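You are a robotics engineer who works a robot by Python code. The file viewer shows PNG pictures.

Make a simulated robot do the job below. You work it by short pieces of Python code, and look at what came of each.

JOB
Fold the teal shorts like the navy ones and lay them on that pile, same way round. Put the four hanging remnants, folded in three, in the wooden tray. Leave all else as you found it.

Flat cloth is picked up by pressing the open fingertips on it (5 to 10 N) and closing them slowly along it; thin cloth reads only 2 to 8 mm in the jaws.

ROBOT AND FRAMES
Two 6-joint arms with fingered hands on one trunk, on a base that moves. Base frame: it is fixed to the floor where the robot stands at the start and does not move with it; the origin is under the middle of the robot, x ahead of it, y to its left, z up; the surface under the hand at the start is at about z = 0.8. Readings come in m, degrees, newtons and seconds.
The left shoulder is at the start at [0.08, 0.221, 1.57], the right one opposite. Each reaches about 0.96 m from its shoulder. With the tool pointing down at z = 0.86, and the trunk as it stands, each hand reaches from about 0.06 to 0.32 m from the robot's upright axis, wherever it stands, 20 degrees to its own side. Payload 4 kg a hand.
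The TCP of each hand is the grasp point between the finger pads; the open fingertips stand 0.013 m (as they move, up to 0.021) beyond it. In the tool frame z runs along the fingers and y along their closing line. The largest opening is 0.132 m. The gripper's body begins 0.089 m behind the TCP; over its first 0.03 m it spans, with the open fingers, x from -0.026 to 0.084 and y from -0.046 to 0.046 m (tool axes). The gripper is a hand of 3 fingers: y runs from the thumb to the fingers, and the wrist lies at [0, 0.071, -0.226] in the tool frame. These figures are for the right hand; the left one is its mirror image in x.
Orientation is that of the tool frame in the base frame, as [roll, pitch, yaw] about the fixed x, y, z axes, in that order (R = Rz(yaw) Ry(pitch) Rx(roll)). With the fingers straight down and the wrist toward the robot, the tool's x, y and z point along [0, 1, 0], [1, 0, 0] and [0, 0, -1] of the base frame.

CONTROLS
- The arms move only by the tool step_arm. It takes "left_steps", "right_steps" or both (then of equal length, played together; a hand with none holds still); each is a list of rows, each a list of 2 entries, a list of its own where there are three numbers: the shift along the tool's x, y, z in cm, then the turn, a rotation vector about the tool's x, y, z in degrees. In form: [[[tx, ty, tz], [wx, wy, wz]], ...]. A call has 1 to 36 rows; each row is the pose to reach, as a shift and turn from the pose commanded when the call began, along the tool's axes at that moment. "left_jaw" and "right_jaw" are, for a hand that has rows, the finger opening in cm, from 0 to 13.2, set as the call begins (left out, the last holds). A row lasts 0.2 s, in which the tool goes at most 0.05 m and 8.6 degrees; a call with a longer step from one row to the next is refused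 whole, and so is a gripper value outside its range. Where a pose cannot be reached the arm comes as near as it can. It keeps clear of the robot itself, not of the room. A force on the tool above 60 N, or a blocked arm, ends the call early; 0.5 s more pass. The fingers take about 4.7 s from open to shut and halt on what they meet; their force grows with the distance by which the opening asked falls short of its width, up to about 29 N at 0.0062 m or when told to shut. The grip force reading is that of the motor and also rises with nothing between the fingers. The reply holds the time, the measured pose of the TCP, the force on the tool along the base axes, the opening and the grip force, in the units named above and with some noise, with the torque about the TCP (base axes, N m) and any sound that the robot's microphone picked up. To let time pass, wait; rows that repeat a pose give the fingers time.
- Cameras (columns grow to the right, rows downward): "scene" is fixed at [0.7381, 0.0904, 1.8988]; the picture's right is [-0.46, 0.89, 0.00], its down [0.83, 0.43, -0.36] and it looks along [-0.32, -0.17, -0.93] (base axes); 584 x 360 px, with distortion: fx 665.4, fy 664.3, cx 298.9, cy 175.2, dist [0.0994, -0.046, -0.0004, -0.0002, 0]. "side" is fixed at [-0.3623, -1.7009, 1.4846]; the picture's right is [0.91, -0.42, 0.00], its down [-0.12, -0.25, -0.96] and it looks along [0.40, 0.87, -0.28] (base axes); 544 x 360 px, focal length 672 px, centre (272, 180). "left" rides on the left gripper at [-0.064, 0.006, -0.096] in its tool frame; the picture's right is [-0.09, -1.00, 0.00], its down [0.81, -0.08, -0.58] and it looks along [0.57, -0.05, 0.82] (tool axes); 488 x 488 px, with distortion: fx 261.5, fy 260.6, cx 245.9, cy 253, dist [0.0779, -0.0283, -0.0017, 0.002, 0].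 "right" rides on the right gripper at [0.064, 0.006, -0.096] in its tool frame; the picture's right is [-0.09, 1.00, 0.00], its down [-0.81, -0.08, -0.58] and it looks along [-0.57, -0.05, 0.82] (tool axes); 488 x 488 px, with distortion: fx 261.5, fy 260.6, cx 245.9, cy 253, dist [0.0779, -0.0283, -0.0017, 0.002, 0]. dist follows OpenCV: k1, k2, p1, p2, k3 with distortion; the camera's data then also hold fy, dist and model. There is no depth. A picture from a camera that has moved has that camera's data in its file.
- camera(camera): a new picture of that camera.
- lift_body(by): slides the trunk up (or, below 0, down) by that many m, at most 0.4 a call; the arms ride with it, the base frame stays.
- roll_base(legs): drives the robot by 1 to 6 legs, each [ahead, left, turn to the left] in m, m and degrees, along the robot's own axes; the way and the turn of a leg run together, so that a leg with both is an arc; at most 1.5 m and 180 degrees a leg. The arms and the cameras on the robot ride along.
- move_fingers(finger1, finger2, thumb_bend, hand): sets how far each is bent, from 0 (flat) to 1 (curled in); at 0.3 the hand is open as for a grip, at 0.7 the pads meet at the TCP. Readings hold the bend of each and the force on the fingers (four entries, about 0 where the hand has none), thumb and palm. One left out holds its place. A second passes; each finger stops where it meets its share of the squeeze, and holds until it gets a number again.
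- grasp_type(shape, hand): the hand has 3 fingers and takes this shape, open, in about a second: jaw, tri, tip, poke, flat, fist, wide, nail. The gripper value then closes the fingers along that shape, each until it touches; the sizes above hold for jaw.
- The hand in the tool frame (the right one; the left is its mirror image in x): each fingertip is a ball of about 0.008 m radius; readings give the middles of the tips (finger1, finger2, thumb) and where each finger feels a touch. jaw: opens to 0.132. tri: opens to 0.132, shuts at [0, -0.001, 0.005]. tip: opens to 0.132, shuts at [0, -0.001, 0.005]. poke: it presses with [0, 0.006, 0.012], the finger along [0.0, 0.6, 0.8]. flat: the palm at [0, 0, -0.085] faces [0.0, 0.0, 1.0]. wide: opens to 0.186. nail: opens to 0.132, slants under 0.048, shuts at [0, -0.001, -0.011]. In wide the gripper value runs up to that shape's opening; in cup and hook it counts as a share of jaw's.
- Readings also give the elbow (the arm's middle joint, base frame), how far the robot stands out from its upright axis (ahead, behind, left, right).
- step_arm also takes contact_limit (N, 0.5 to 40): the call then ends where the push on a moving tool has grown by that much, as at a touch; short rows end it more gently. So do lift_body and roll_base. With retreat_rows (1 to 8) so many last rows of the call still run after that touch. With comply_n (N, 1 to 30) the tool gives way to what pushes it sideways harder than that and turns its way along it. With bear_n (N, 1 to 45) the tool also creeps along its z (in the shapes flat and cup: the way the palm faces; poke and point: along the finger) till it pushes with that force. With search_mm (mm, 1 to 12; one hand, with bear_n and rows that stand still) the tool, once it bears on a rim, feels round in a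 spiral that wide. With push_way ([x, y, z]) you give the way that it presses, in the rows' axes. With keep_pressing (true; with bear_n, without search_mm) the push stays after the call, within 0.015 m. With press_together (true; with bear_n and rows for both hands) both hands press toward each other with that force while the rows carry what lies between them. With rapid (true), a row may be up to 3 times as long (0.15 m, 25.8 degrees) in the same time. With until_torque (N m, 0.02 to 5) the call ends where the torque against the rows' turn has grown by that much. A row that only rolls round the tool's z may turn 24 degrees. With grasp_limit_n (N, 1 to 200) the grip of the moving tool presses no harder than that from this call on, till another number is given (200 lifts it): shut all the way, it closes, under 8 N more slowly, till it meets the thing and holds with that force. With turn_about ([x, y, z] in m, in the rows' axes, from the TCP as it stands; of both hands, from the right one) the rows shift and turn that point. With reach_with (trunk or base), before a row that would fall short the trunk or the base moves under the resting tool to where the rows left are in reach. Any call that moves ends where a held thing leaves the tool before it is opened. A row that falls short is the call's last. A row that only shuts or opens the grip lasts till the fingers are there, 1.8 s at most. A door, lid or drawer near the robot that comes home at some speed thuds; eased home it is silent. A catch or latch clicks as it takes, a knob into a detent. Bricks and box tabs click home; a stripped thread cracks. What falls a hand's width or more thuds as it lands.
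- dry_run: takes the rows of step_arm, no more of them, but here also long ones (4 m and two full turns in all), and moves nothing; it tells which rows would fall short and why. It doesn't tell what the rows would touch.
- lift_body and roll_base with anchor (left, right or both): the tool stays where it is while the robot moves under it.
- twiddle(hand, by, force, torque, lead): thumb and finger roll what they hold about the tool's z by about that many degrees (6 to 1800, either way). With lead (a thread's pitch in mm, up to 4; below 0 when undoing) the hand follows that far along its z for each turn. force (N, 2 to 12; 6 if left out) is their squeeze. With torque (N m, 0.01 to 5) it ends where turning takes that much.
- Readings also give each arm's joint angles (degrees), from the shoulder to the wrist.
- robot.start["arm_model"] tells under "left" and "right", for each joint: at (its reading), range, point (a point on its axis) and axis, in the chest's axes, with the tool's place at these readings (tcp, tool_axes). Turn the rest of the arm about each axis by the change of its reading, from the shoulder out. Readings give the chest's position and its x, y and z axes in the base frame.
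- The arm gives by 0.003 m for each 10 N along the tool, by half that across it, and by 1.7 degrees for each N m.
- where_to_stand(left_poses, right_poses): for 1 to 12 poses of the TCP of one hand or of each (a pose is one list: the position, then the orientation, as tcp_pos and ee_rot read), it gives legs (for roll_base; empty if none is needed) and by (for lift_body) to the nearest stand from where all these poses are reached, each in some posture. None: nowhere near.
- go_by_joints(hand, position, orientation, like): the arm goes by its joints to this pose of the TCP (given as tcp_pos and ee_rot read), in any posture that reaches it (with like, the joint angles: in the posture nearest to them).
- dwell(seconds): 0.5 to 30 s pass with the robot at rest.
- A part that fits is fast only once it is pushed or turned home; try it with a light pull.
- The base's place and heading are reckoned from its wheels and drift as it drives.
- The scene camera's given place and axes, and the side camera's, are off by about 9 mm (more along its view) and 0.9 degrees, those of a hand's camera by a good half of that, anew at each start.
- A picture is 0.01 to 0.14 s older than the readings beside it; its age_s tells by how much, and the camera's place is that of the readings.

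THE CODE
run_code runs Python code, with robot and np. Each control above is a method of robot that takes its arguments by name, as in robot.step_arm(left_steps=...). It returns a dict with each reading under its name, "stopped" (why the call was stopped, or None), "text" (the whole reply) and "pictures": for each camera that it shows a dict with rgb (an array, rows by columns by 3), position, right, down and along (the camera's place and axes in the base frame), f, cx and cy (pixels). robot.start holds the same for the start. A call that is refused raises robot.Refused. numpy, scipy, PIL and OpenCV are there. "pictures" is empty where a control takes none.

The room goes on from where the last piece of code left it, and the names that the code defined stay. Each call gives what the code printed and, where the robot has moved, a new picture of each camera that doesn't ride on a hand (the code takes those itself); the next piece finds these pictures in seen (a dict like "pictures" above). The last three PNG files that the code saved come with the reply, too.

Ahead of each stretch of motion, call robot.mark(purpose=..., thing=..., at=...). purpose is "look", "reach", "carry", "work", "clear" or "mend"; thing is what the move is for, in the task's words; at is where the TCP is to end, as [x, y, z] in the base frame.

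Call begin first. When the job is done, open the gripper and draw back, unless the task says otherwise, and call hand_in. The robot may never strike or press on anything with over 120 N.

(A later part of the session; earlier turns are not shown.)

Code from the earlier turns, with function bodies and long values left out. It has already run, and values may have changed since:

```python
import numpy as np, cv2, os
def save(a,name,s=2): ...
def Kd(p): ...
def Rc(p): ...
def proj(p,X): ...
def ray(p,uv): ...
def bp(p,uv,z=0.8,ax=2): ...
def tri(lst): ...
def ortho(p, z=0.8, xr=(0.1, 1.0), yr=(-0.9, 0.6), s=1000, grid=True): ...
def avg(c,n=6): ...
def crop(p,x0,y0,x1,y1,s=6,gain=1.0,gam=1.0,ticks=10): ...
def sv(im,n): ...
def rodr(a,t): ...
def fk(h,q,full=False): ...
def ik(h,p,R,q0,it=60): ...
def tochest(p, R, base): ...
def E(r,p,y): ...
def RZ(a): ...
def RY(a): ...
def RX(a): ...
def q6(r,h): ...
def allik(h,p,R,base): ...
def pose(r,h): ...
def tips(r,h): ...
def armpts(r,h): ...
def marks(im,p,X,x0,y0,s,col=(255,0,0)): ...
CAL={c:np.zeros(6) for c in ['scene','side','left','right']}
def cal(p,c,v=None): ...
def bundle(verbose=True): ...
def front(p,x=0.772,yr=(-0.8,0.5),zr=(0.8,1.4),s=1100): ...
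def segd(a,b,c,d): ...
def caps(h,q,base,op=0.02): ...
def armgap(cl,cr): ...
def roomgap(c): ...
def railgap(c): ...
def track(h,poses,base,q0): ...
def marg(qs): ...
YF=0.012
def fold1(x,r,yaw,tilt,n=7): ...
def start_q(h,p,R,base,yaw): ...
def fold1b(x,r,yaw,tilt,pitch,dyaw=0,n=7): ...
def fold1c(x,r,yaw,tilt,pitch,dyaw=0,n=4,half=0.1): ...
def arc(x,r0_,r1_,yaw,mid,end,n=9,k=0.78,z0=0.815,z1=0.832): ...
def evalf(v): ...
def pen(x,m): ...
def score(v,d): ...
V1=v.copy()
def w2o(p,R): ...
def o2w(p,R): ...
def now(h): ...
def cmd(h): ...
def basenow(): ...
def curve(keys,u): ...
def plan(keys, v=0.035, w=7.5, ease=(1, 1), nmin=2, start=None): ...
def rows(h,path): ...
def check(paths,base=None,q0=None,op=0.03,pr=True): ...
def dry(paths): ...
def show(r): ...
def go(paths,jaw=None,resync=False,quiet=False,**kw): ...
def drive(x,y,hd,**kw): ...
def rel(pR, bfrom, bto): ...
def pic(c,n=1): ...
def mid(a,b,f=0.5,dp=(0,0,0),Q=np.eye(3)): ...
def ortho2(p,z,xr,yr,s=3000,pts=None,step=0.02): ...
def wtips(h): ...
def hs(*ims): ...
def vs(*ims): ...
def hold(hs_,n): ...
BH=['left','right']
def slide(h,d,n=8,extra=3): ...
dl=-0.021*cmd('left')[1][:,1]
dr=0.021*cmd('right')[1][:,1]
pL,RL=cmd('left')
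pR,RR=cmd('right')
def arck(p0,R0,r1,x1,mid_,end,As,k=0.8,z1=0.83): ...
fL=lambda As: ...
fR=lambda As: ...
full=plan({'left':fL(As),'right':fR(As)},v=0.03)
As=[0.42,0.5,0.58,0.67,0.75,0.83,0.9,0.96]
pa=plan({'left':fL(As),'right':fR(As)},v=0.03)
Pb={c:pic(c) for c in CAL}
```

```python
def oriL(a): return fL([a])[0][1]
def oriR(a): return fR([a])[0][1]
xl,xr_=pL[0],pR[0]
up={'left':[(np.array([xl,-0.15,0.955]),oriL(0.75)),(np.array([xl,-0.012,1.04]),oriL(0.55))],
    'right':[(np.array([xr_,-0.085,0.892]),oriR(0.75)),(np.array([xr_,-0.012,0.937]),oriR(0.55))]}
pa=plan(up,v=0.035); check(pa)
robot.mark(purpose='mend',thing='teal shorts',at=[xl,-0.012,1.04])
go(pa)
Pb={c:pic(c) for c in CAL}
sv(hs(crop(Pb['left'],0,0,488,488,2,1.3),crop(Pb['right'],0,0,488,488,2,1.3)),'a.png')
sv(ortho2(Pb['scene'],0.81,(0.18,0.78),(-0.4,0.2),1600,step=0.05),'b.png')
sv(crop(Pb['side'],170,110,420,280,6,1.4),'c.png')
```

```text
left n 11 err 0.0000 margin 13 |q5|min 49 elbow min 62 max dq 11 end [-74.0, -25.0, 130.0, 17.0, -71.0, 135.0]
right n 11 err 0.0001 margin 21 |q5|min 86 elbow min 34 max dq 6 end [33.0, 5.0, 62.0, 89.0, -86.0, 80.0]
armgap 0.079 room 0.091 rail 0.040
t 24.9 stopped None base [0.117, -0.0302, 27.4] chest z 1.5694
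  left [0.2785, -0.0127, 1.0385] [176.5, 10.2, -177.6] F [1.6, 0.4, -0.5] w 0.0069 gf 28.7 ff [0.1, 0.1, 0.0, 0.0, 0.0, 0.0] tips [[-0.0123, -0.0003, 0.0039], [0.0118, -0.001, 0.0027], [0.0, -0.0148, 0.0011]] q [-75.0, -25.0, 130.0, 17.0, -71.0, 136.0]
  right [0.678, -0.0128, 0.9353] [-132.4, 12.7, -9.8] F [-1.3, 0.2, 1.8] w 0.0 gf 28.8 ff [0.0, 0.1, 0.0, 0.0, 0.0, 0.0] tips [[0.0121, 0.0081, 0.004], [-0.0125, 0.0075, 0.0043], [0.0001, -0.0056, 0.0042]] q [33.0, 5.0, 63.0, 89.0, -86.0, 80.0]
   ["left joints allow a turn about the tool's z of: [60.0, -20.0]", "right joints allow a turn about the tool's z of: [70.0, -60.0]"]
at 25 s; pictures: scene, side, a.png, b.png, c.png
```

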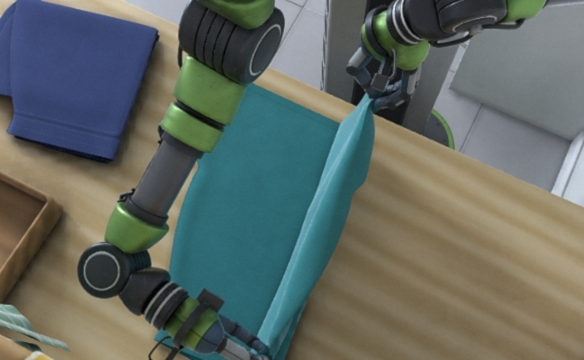

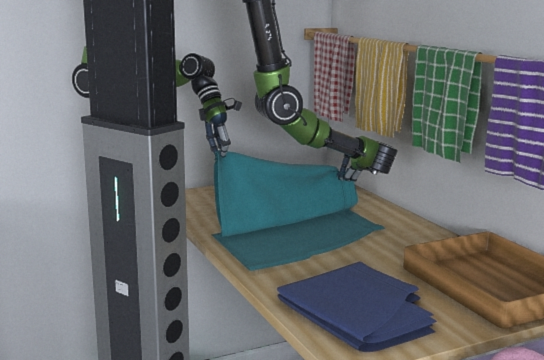

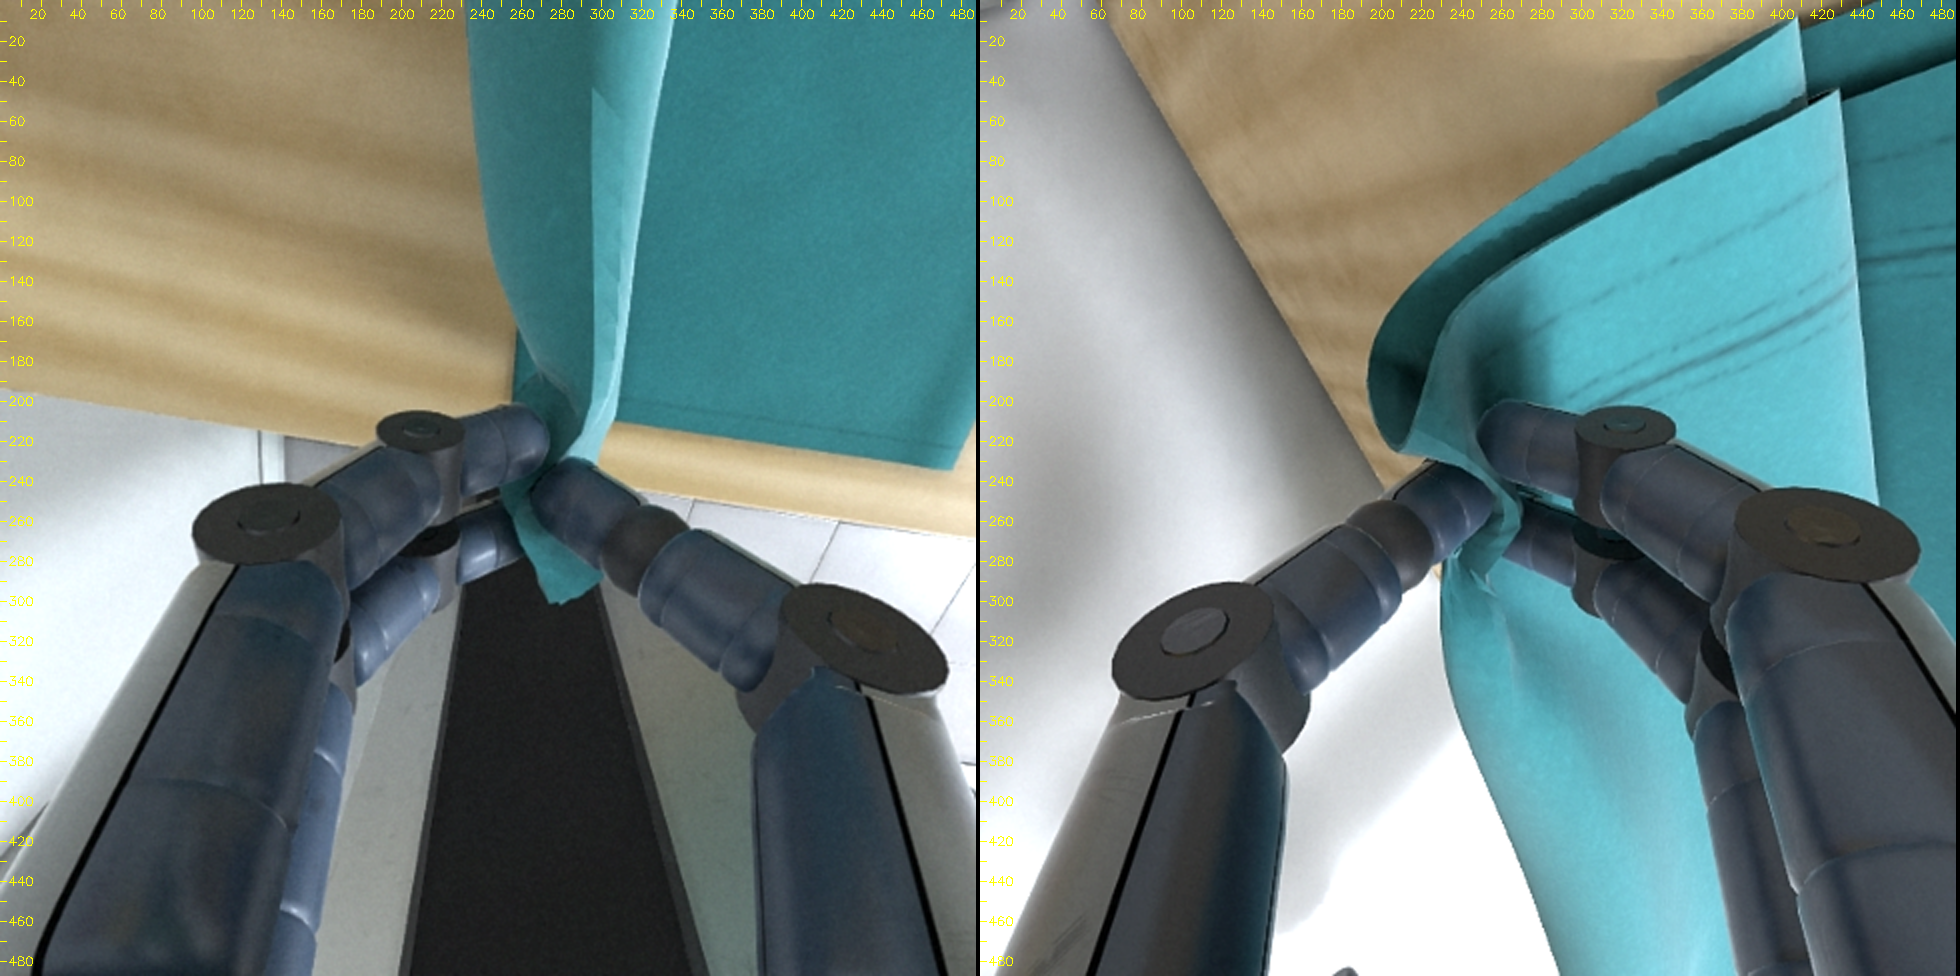

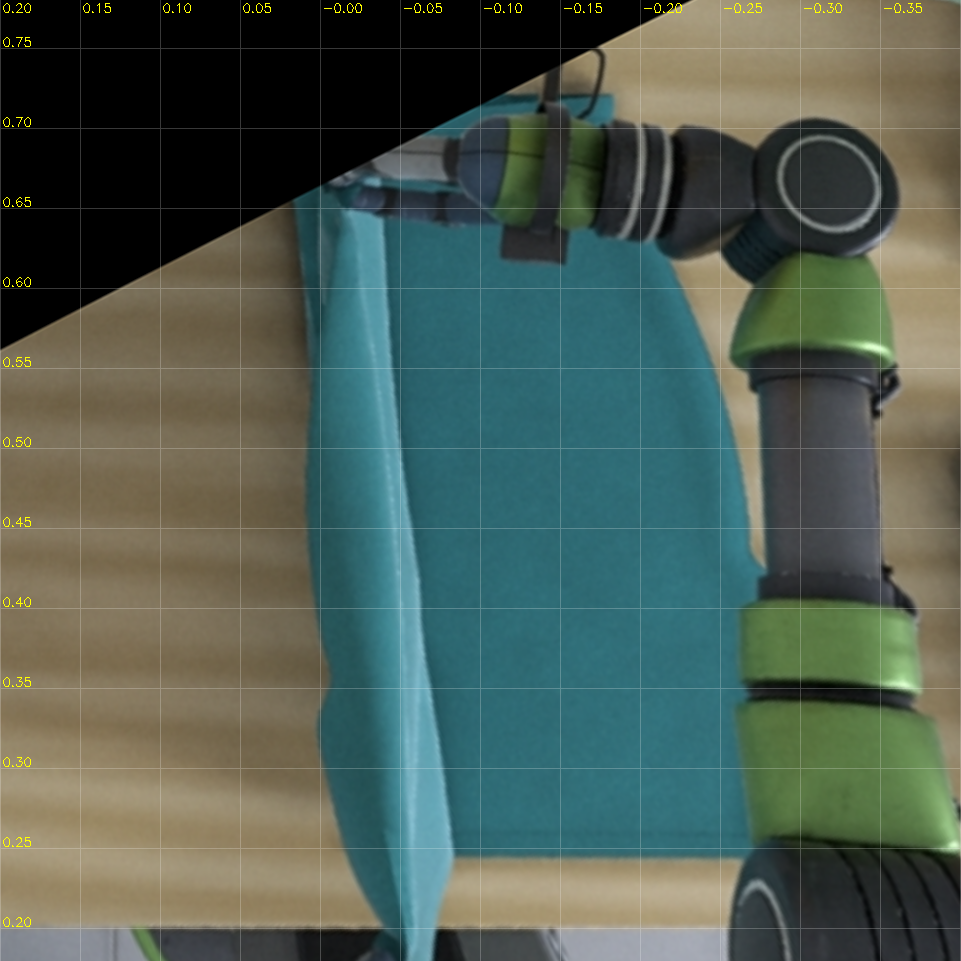

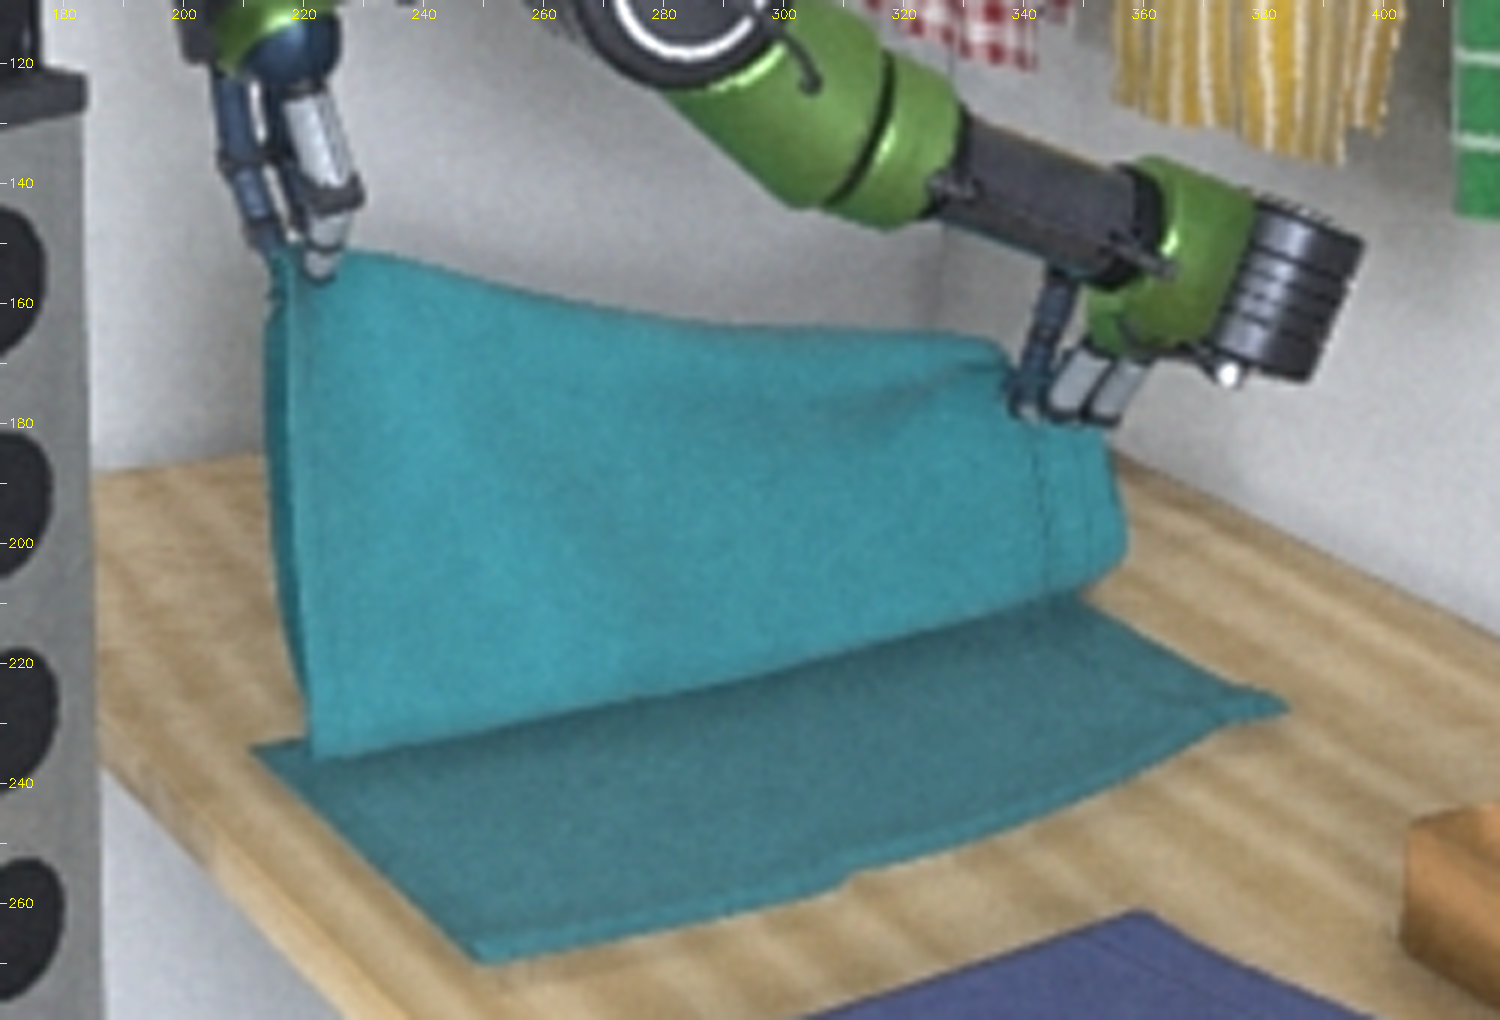

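```python
uv=proj(Pb['scene'],[[0.245,-0.082,0.81]])[0]; print(uv)
print(tri([(Pb['scene'],uv),(Pb['side'],(221.5,235.5))]))
sv(crop(Pb['scene'],290,60,410,200,8,1.4),'a.png')
sv(crop(Pb['side'],195,140,275,250,10,1.6),'b.png')
```

```text
[340.54900577 123.5277704 ]
(array([ 0.25156724, -0.08081883,  0.82124148]), [0.0015, 0.0015])
at 25 s; pictures: a.png, b.png
```

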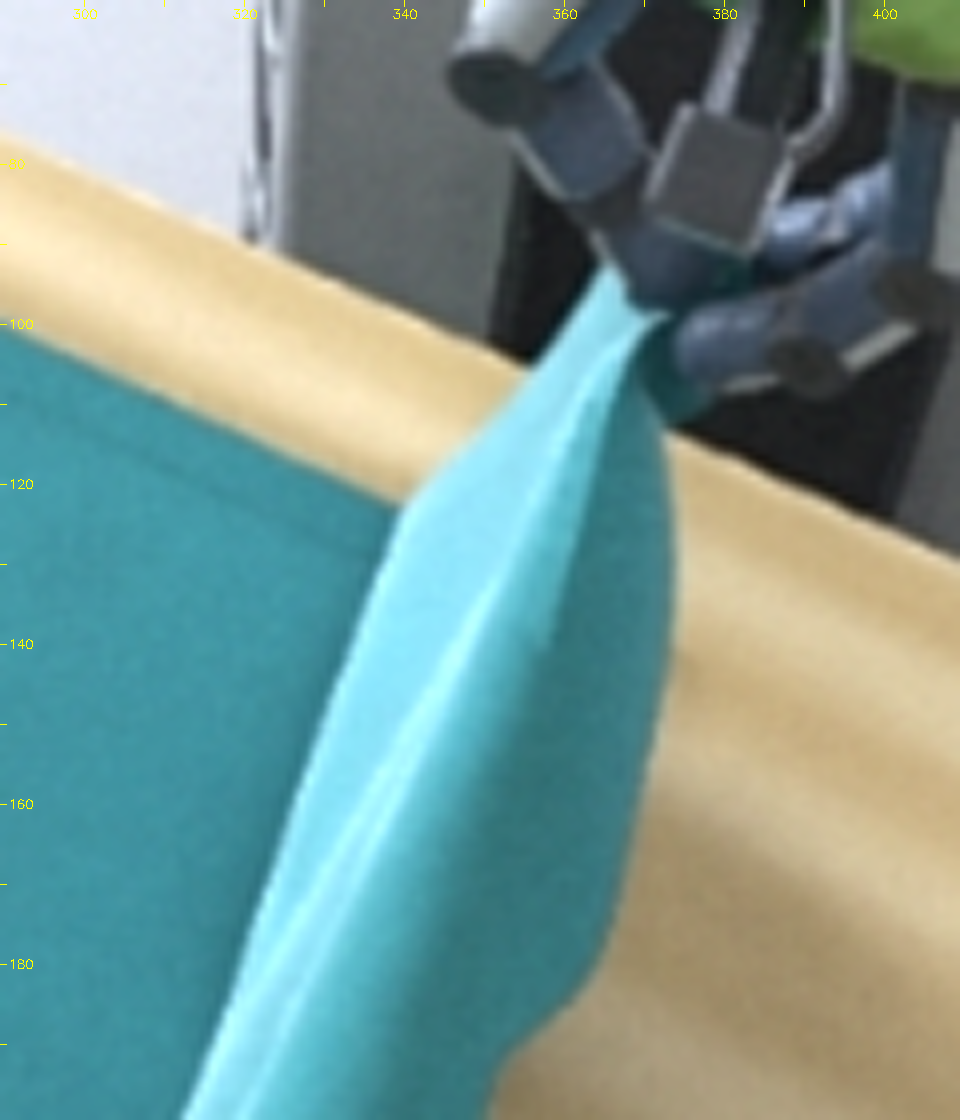

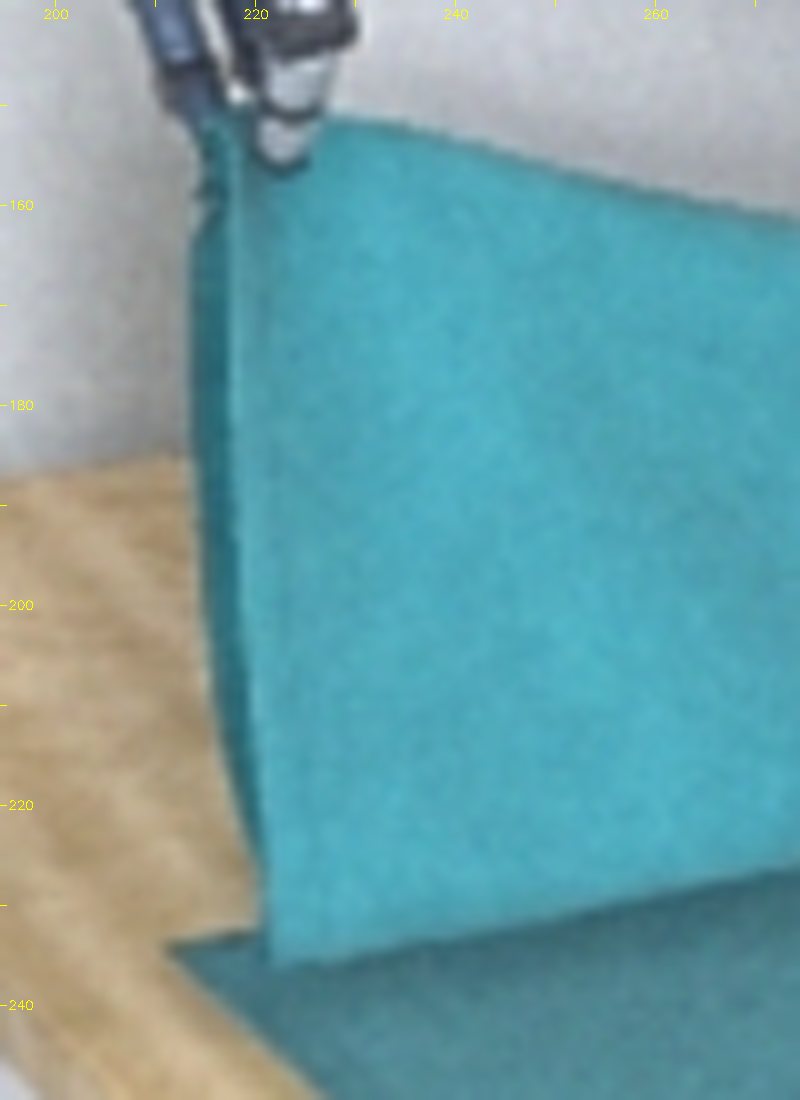

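```python
up={'left':[(np.array([xl-0.002,0.05,1.055]),oriL(0.45))],
    'right':[(np.array([xr_,0.02,0.955]),oriR(0.45))]}
pa=plan(up,v=0.025); check(pa)
robot.mark(purpose='mend',thing='teal shorts',at=[xl,0.05,1.055])
go(pa)
Pb={c:pic(c) for c in CAL}
sv(hs(crop(Pb['left'],0,0,488,488,2,1.3),crop(Pb['right'],0,0,488,488,2,1.3)),'a.png')
sv(hs(crop(Pb['scene'],310,70,430,260,5,1.4),crop(Pb['side'],185,135,275,250,8,1.6)),'b.png')
```

```text
left n 5 err 0.0000 margin 11 |q5|min 71 elbow min 131 max dq 5 end [-60.0, -32.0, 136.0, 26.0, -75.0, 121.0]
right n 5 err 0.0001 margin 30 |q5|min 79 elbow min 63 max dq 3 end [27.0, 3.0, 71.0, 87.0, -79.0, 87.0]
armgap 0.111 room 0.098 rail 0.023
t 26.6 stopped None base [0.117, -0.0302, 27.4] chest z 1.5694
  left [0.2757, 0.05, 1.0533] [177.9, 10.3, -177.5] F [1.3, 0.4, -0.4] w 0.0069 gf 29.0 ff [0.0, 0.0, 0.0, 0.1, 0.0, 0.1] tips [[-0.0123, -0.0003, 0.0039], [0.0118, -0.001, 0.0027], [0.0, -0.0148, 0.0011]] q [-61.0, -33.0, 137.0, 26.0, -74.0, 122.0]
  right [0.677, 0.0196, 0.9533] [-135.5, 12.2, -10.4] F [-1.6, 0.2, 1.5] w 0.0 gf 29.0 ff [0.0, 0.0, 0.1, 0.0, 0.0, 0.0] tips [[0.0121, 0.0081, 0.004], [-0.0125, 0.0075, 0.0043], [0.0001, -0.0056, 0.0042]] q [27.0, 2.0, 72.0, 87.0, -80.0, 86.0]
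   ["left joints allow a turn about the tool's z of: [50.0, -30.0]", "right joints allow a turn about the tool's z of: [70.0, -70.0]"]
at 28 s; pictures: scene, side, a.png, b.png
```

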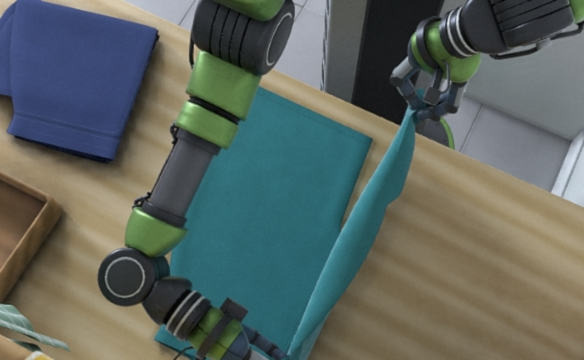

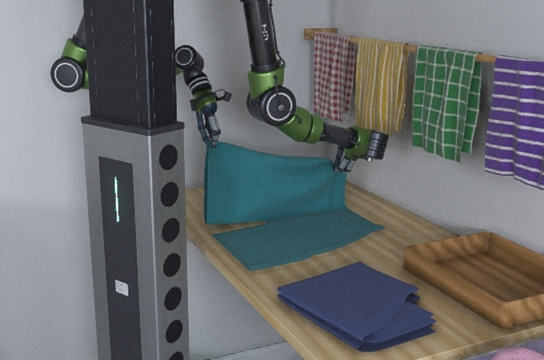

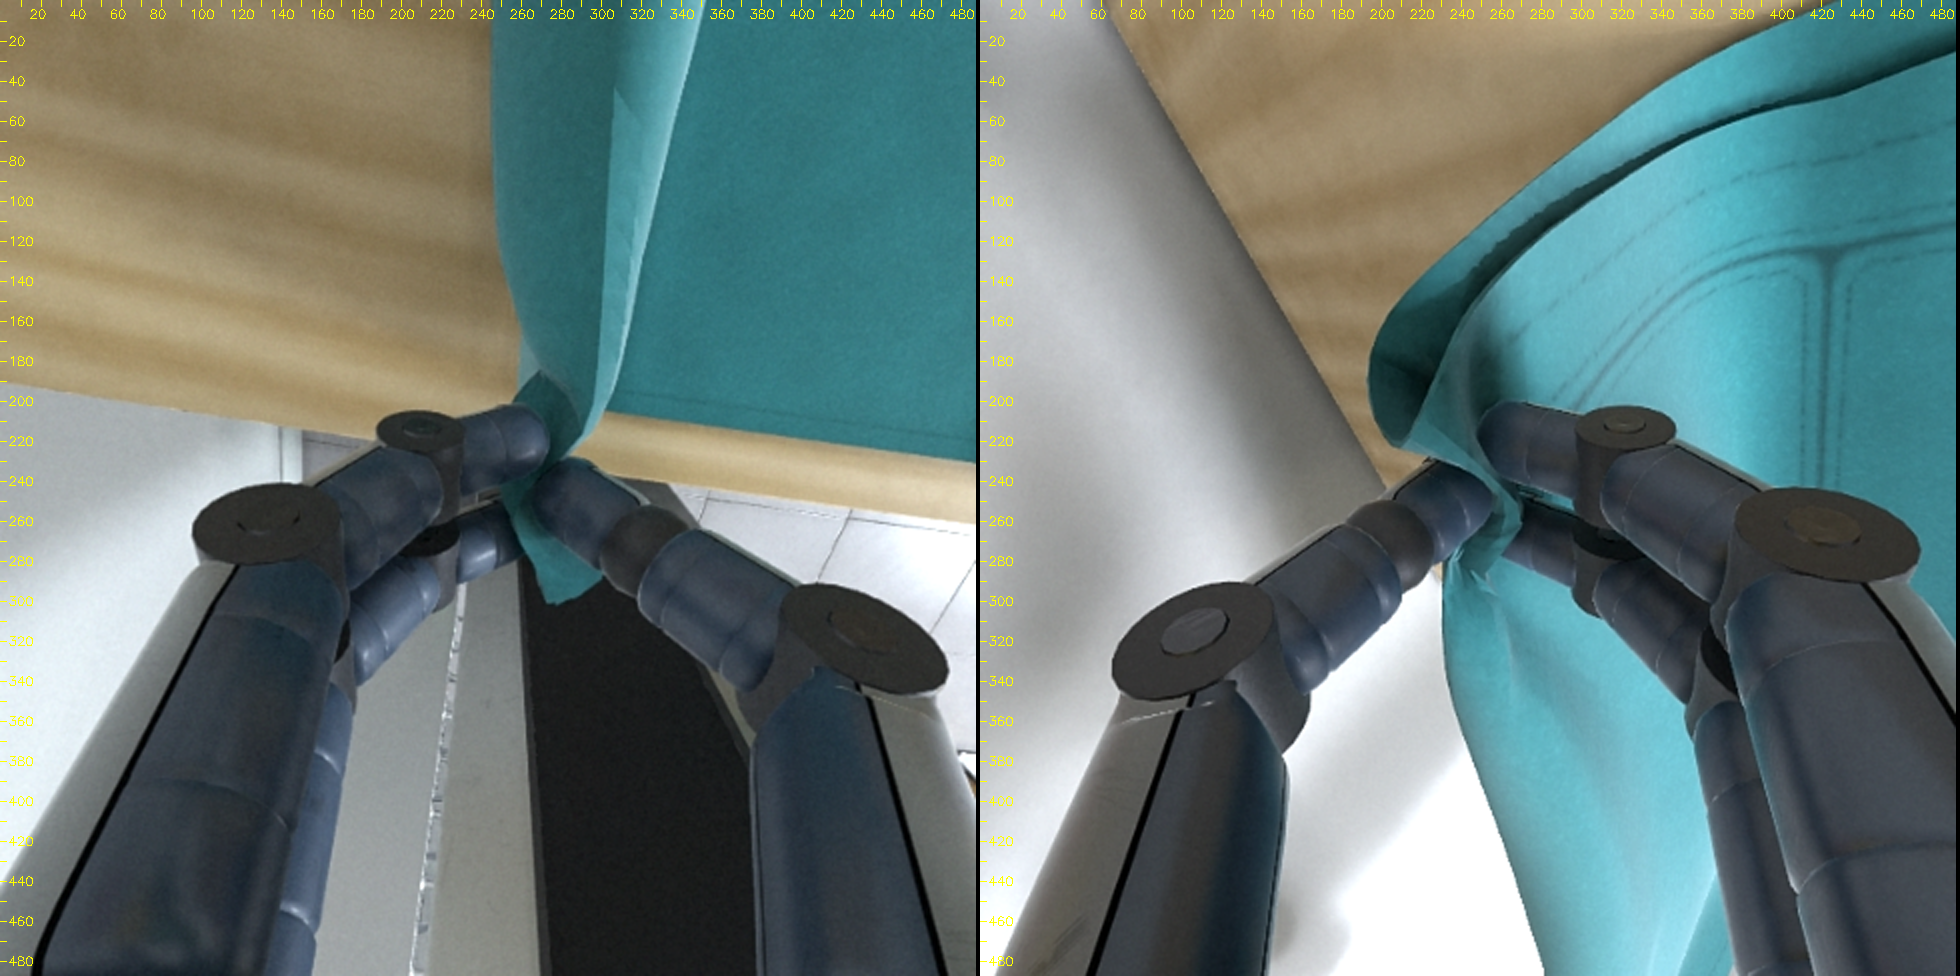

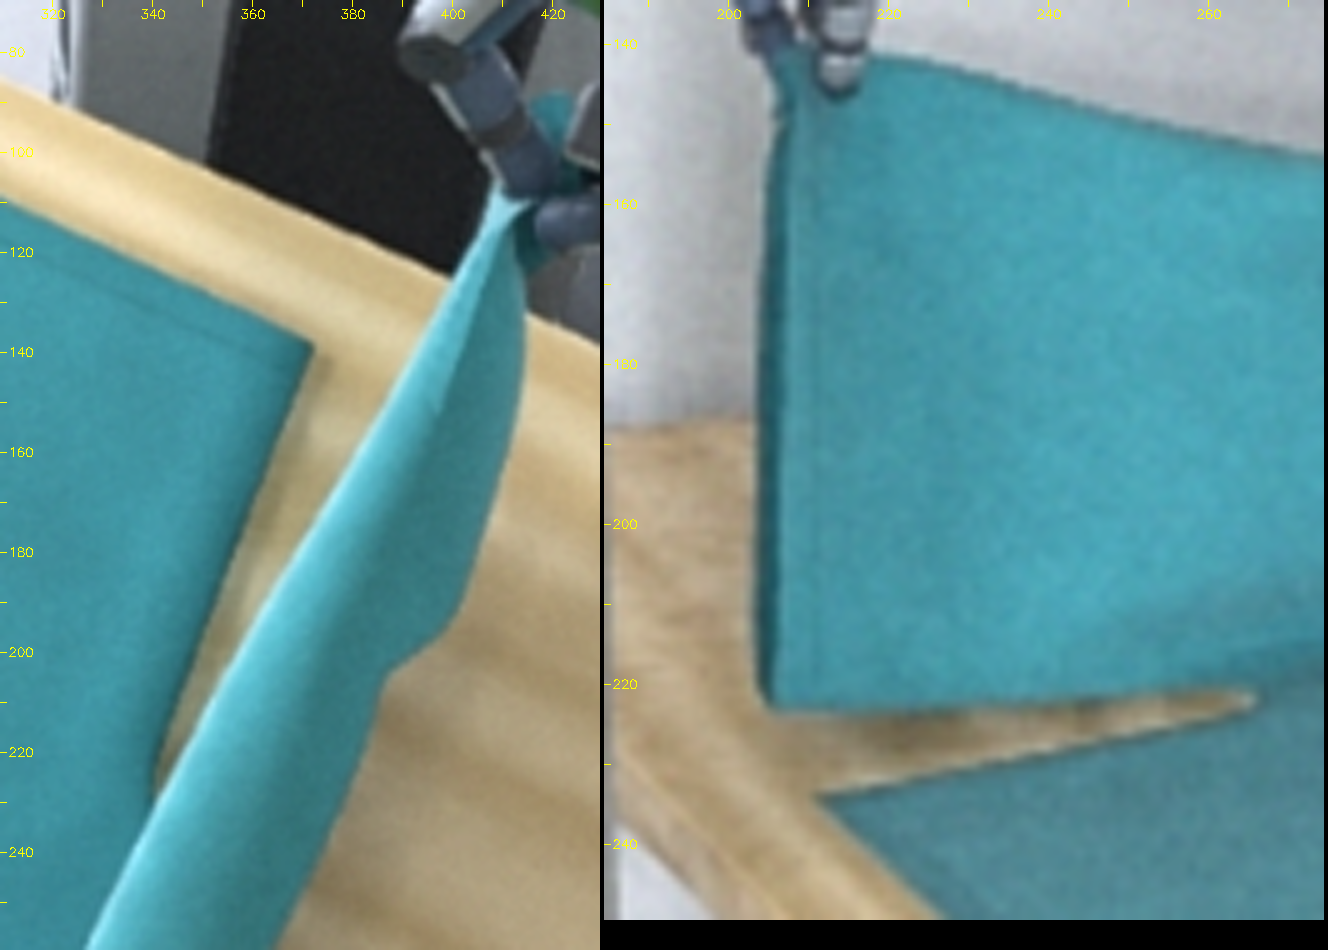

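```python
xl=0.274
dn={'left':[(np.array([xl,0.0,1.052]),oriL(0.52)),(np.array([xl,-0.04,1.022]),oriL(0.6)),(np.array([xl,-0.135,0.93]),oriL(0.8)),(np.array([xl,-0.228,0.838]),oriL(1))],
    'right':[(np.array([xr_,-0.002,0.952]),oriR(0.52)),(np.array([xr_,-0.025,0.936]),oriR(0.6)),(np.array([xr_,-0.078,0.888]),oriR(0.8)),(np.array([xr_,-0.131,0.838]),oriR(1))]}
pa=plan(dn,v=0.025); check(pa)
robot.mark(purpose='work',thing='teal shorts',at=[xl,-0.228,0.838])
go(pa)
Pb={c:pic(c) for c in CAL}
sv(hs(crop(Pb['left'],0,0,488,488,2,1.3),crop(Pb['right'],0,0,488,488,2,1.3)),'a.png')
sv(ortho2(Pb['scene'],0.815,(0.18,0.78),(-0.4,0.2),1600,step=0.05),'b.png')
sv(crop(Pb['side'],170,130,420,300,6,1.4),'c.png')
```

```text
left n 17 err 0.0000 margin 11 |q5|min 46 elbow min 55 max dq 9 end [-93.0, 16.0, 55.0, 15.0, -46.0, 152.0]
right n 17 err 0.0002 margin 23 |q5|min 80 elbow min 39 max dq 3 end [47.0, 14.0, 41.0, 74.0, -85.0, 64.0]
armgap 0.082 room 0.086 rail 0.024
t 31.8 stopped None base [0.117, -0.0302, 27.4] chest z 1.5694
  left [0.2723, -0.228, 0.8364] [167.7, -0.9, -176.0] F [3.2, 1.4, 0.1] w 0.0069 gf 29.5 ff [0.0, 0.1, 0.0, 0.1, 0.0, 0.1] tips [[-0.0123, -0.0003, 0.0039], [0.0118, -0.001, 0.0027], [0.0, -0.0148, 0.0011]] q [-93.0, 15.0, 56.0, 14.0, -46.0, 153.0]
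  right [0.6775, -0.132, 0.8355] [-145.9, 9.6, -16.2] F [-3.3, 0.0, 2.1] w 0.0 gf 29.0 ff [0.0, 0.1, 0.1, 0.0, 0.1, 0.1] tips [[0.0121, 0.0081, 0.004], [-0.0114, 0.0089, 0.0041], [0.0001, -0.0056, 0.0042]] q [47.0, 13.0, 41.0, 74.0, -86.0, 64.0]
   ["left joints allow a turn about the tool's z of: [60.0, -10.0]", "right joints allow a turn about the tool's z of: [80.0, -40.0]"]
at 32 s; pictures: scene, side, a.png, b.png, c.png
```

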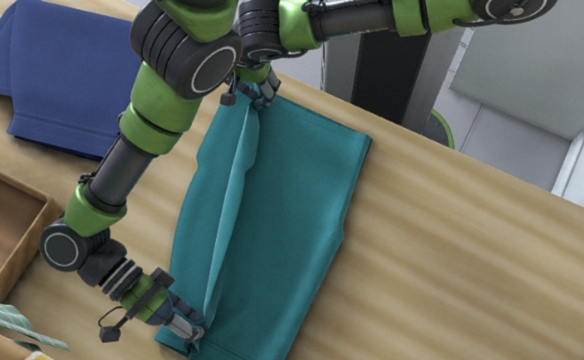

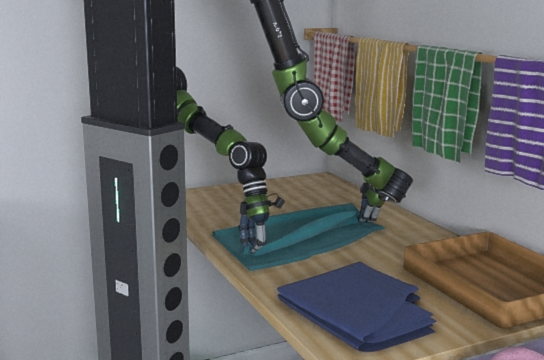

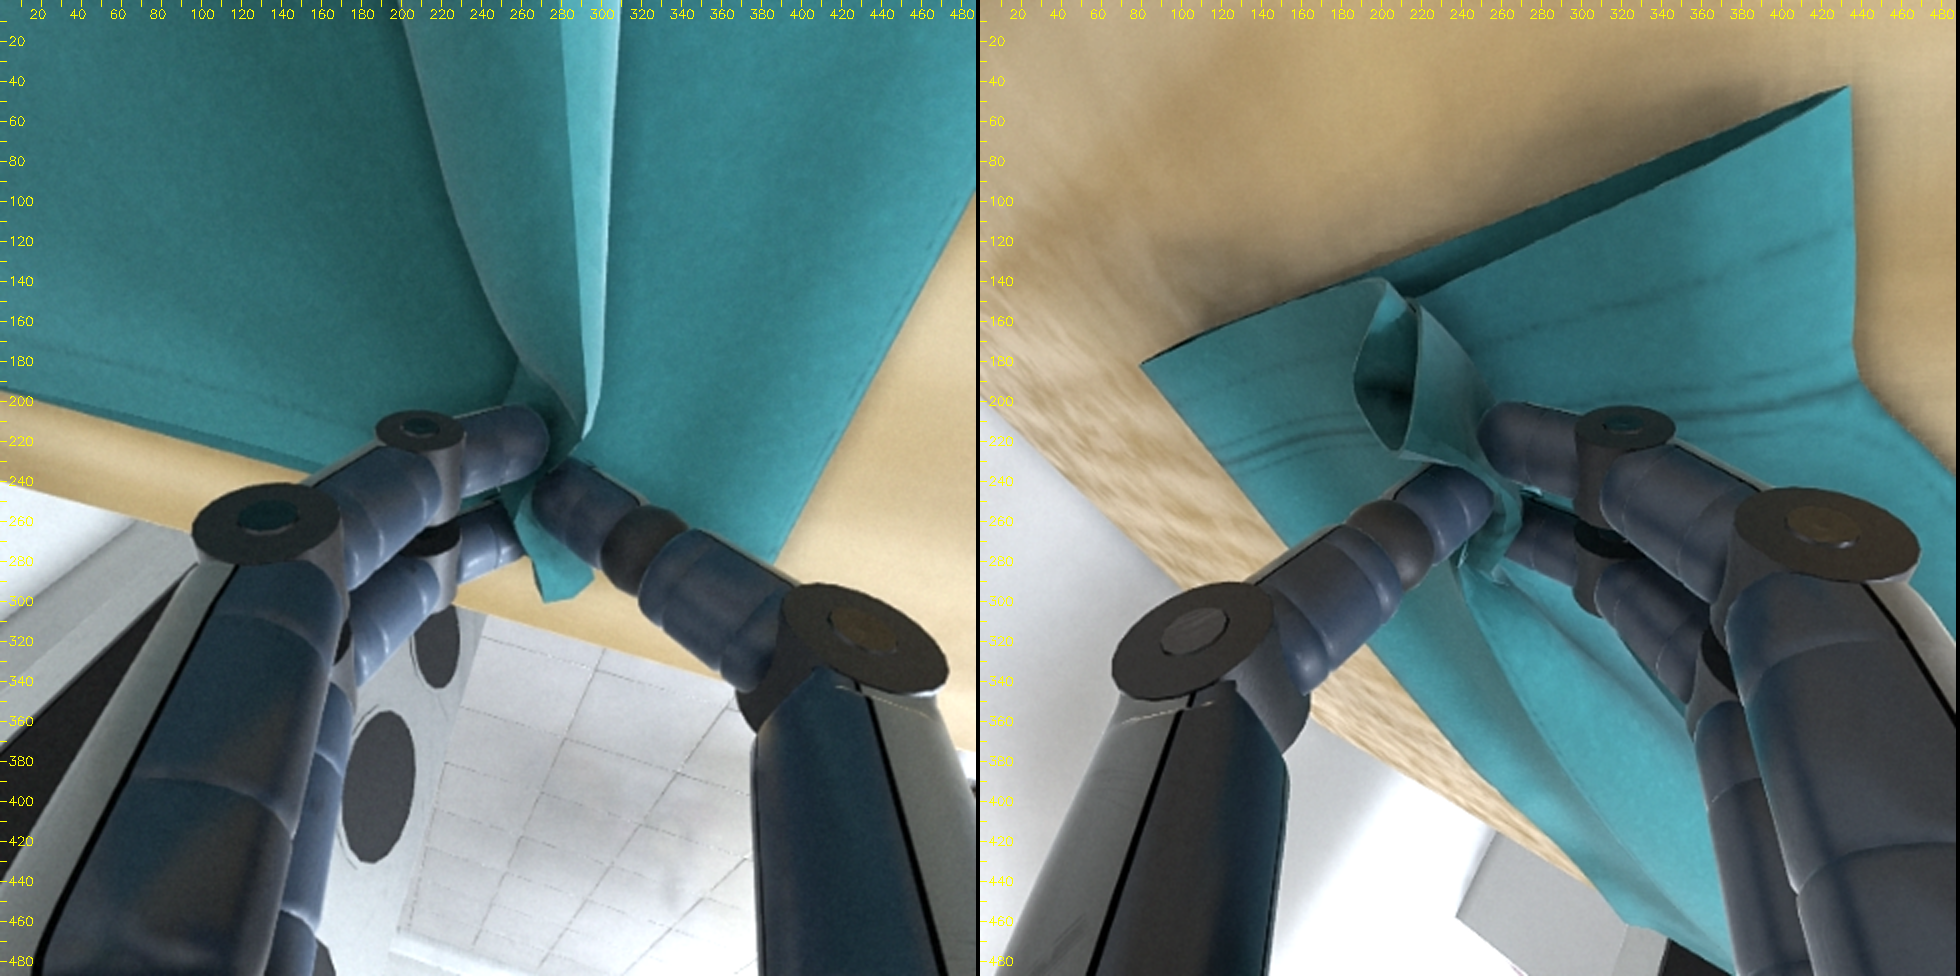

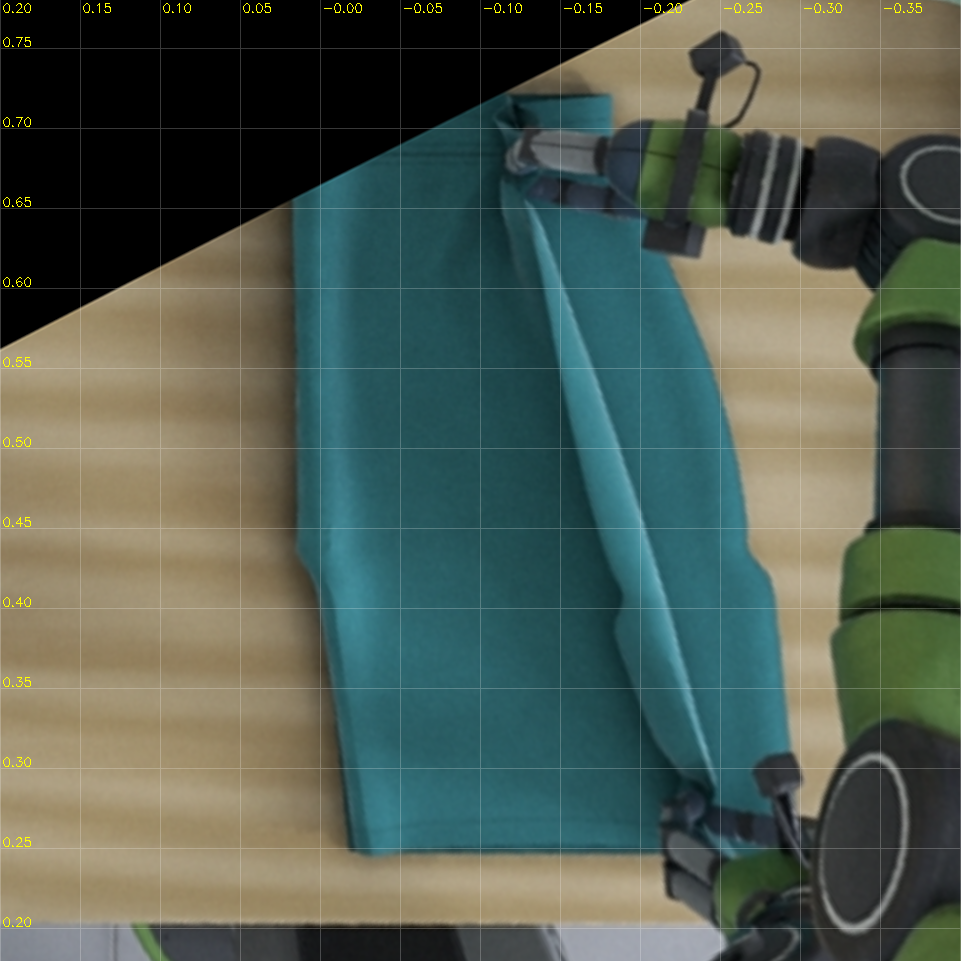

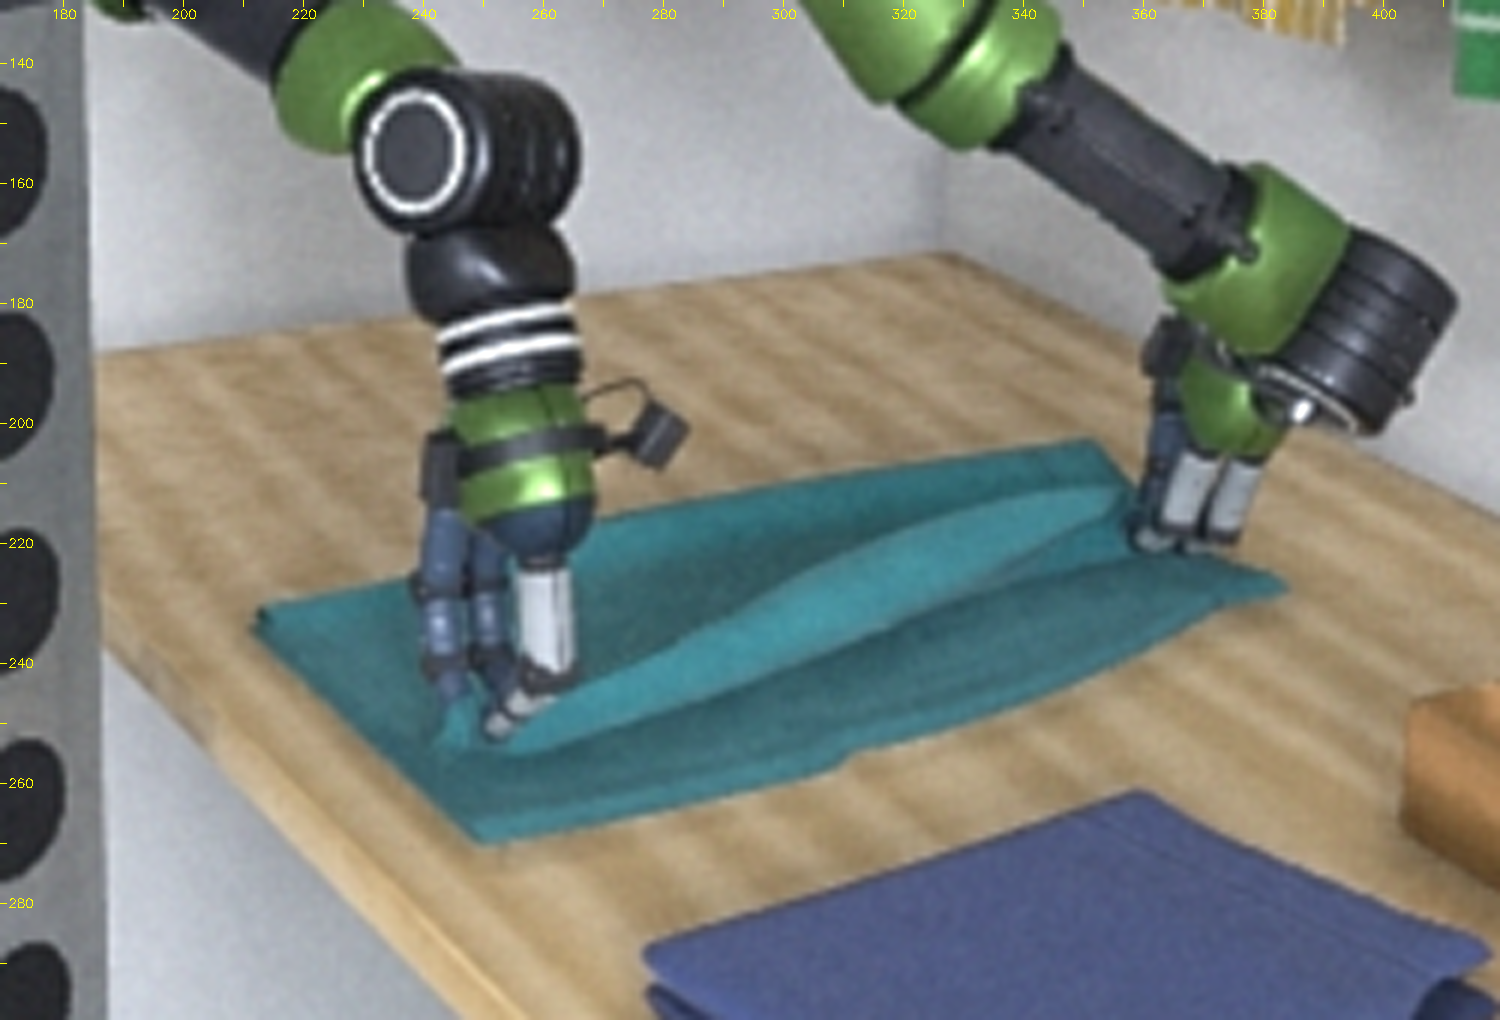

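```python
def off(h,d,Q=np.eye(3)): p,R=cmd(h); return (p+np.array(d),Q@R)
def cat(*ps): return {h:sum([list(p[h]) for p in ps],[]) for h in ps[0]}
def last(pa): return {h:pa[h][-1] for h in pa}
a={h:[off(h,np.array([0,-0.002,0.0012])*(i+1)) for i in range(5)] for h in BH}
b=plan({'left':[off('left',[0,-0.03,0.03]),off('left',[0.01,-0.035,0.085])],'right':[off('right',[0,-0.035,0.03]),off('right',[-0.015,-0.045,0.085])]},v=0.02,start=last(a),ease=(0,1))
pa=cat(a,b); check(pa)
robot.mark(purpose='clear',thing='teal shorts',at=pa['left'][-1][0].tolist())
go(pa,jaw=7)
Pb={c:pic(c) for c in CAL}
sv(hs(crop(Pb['left'],0,0,488,488,2,1.3),crop(Pb['right'],0,0,488,488,2,1.3)),'a.png')
sv(ortho2(Pb['scene'],0.812,(0.18,0.78),(-0.4,0.2),1600,step=0.05),'b.png')
sv(crop(Pb['side'],170,130,420,300,6,1.4),'c.png')
```

```text
left n 11 err 0.0001 margin 13 |q5|min 46 elbow min 54 max dq 4 end [-93.0, 18.0, 68.0, 12.0, -60.0, 156.0]
right n 11 err 0.0001 margin 18 |q5|min 85 elbow min 41 max dq 7 end [54.0, 4.0, 70.0, 71.0, -97.0, 81.0]
armgap -0.041 room 0.087 rail 0.044
  ! left off by 0.027
  ! right off by 0.021
t 34.8 stopped None base [0.117, -0.0302, 27.4] chest z 1.5694
  left [0.2763, -0.2624, 0.8974] [167.9, -0.9, -176.1] F [0.2, 0.3, 0.2] w 0.0699 gf 0.3 ff [0.0, 0.1, 0.0, 0.0, 0.0, 0.0] tips [[-0.0124, 0.0434, 0.0055], [0.0128, 0.0424, 0.0049], [0.0003, -0.0439, 0.0042]] q [-94.0, 17.0, 64.0, 12.0, -55.0, 157.0]
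  right [0.6681, -0.1752, 0.9028] [-145.9, 9.6, -16.4] F [-0.4, 0.6, 1.6] w 0.0699 gf 0.0 ff [0.0, 0.0, 0.0, 0.0, 0.1, 0.0] tips [[0.0128, 0.0448, 0.0061], [-0.0123, 0.0429, 0.0046], [-0.0006, -0.0435, 0.0041]] q [53.0, 6.0, 64.0, 71.0, -96.0, 77.0]
   ['left hand out of reach, approached as far as the arm can: row 9 (row 9: the arm would meet the other arm; short by 0.007 m and 0.0 degrees)', "left joints allow a turn about the tool's z of: [0.0, -10.0]", "right joints allow a turn about the tool's z of: [0.0, -40.0]"]
at 35 s; pictures: scene, side, a.png, b.png, c.png
```

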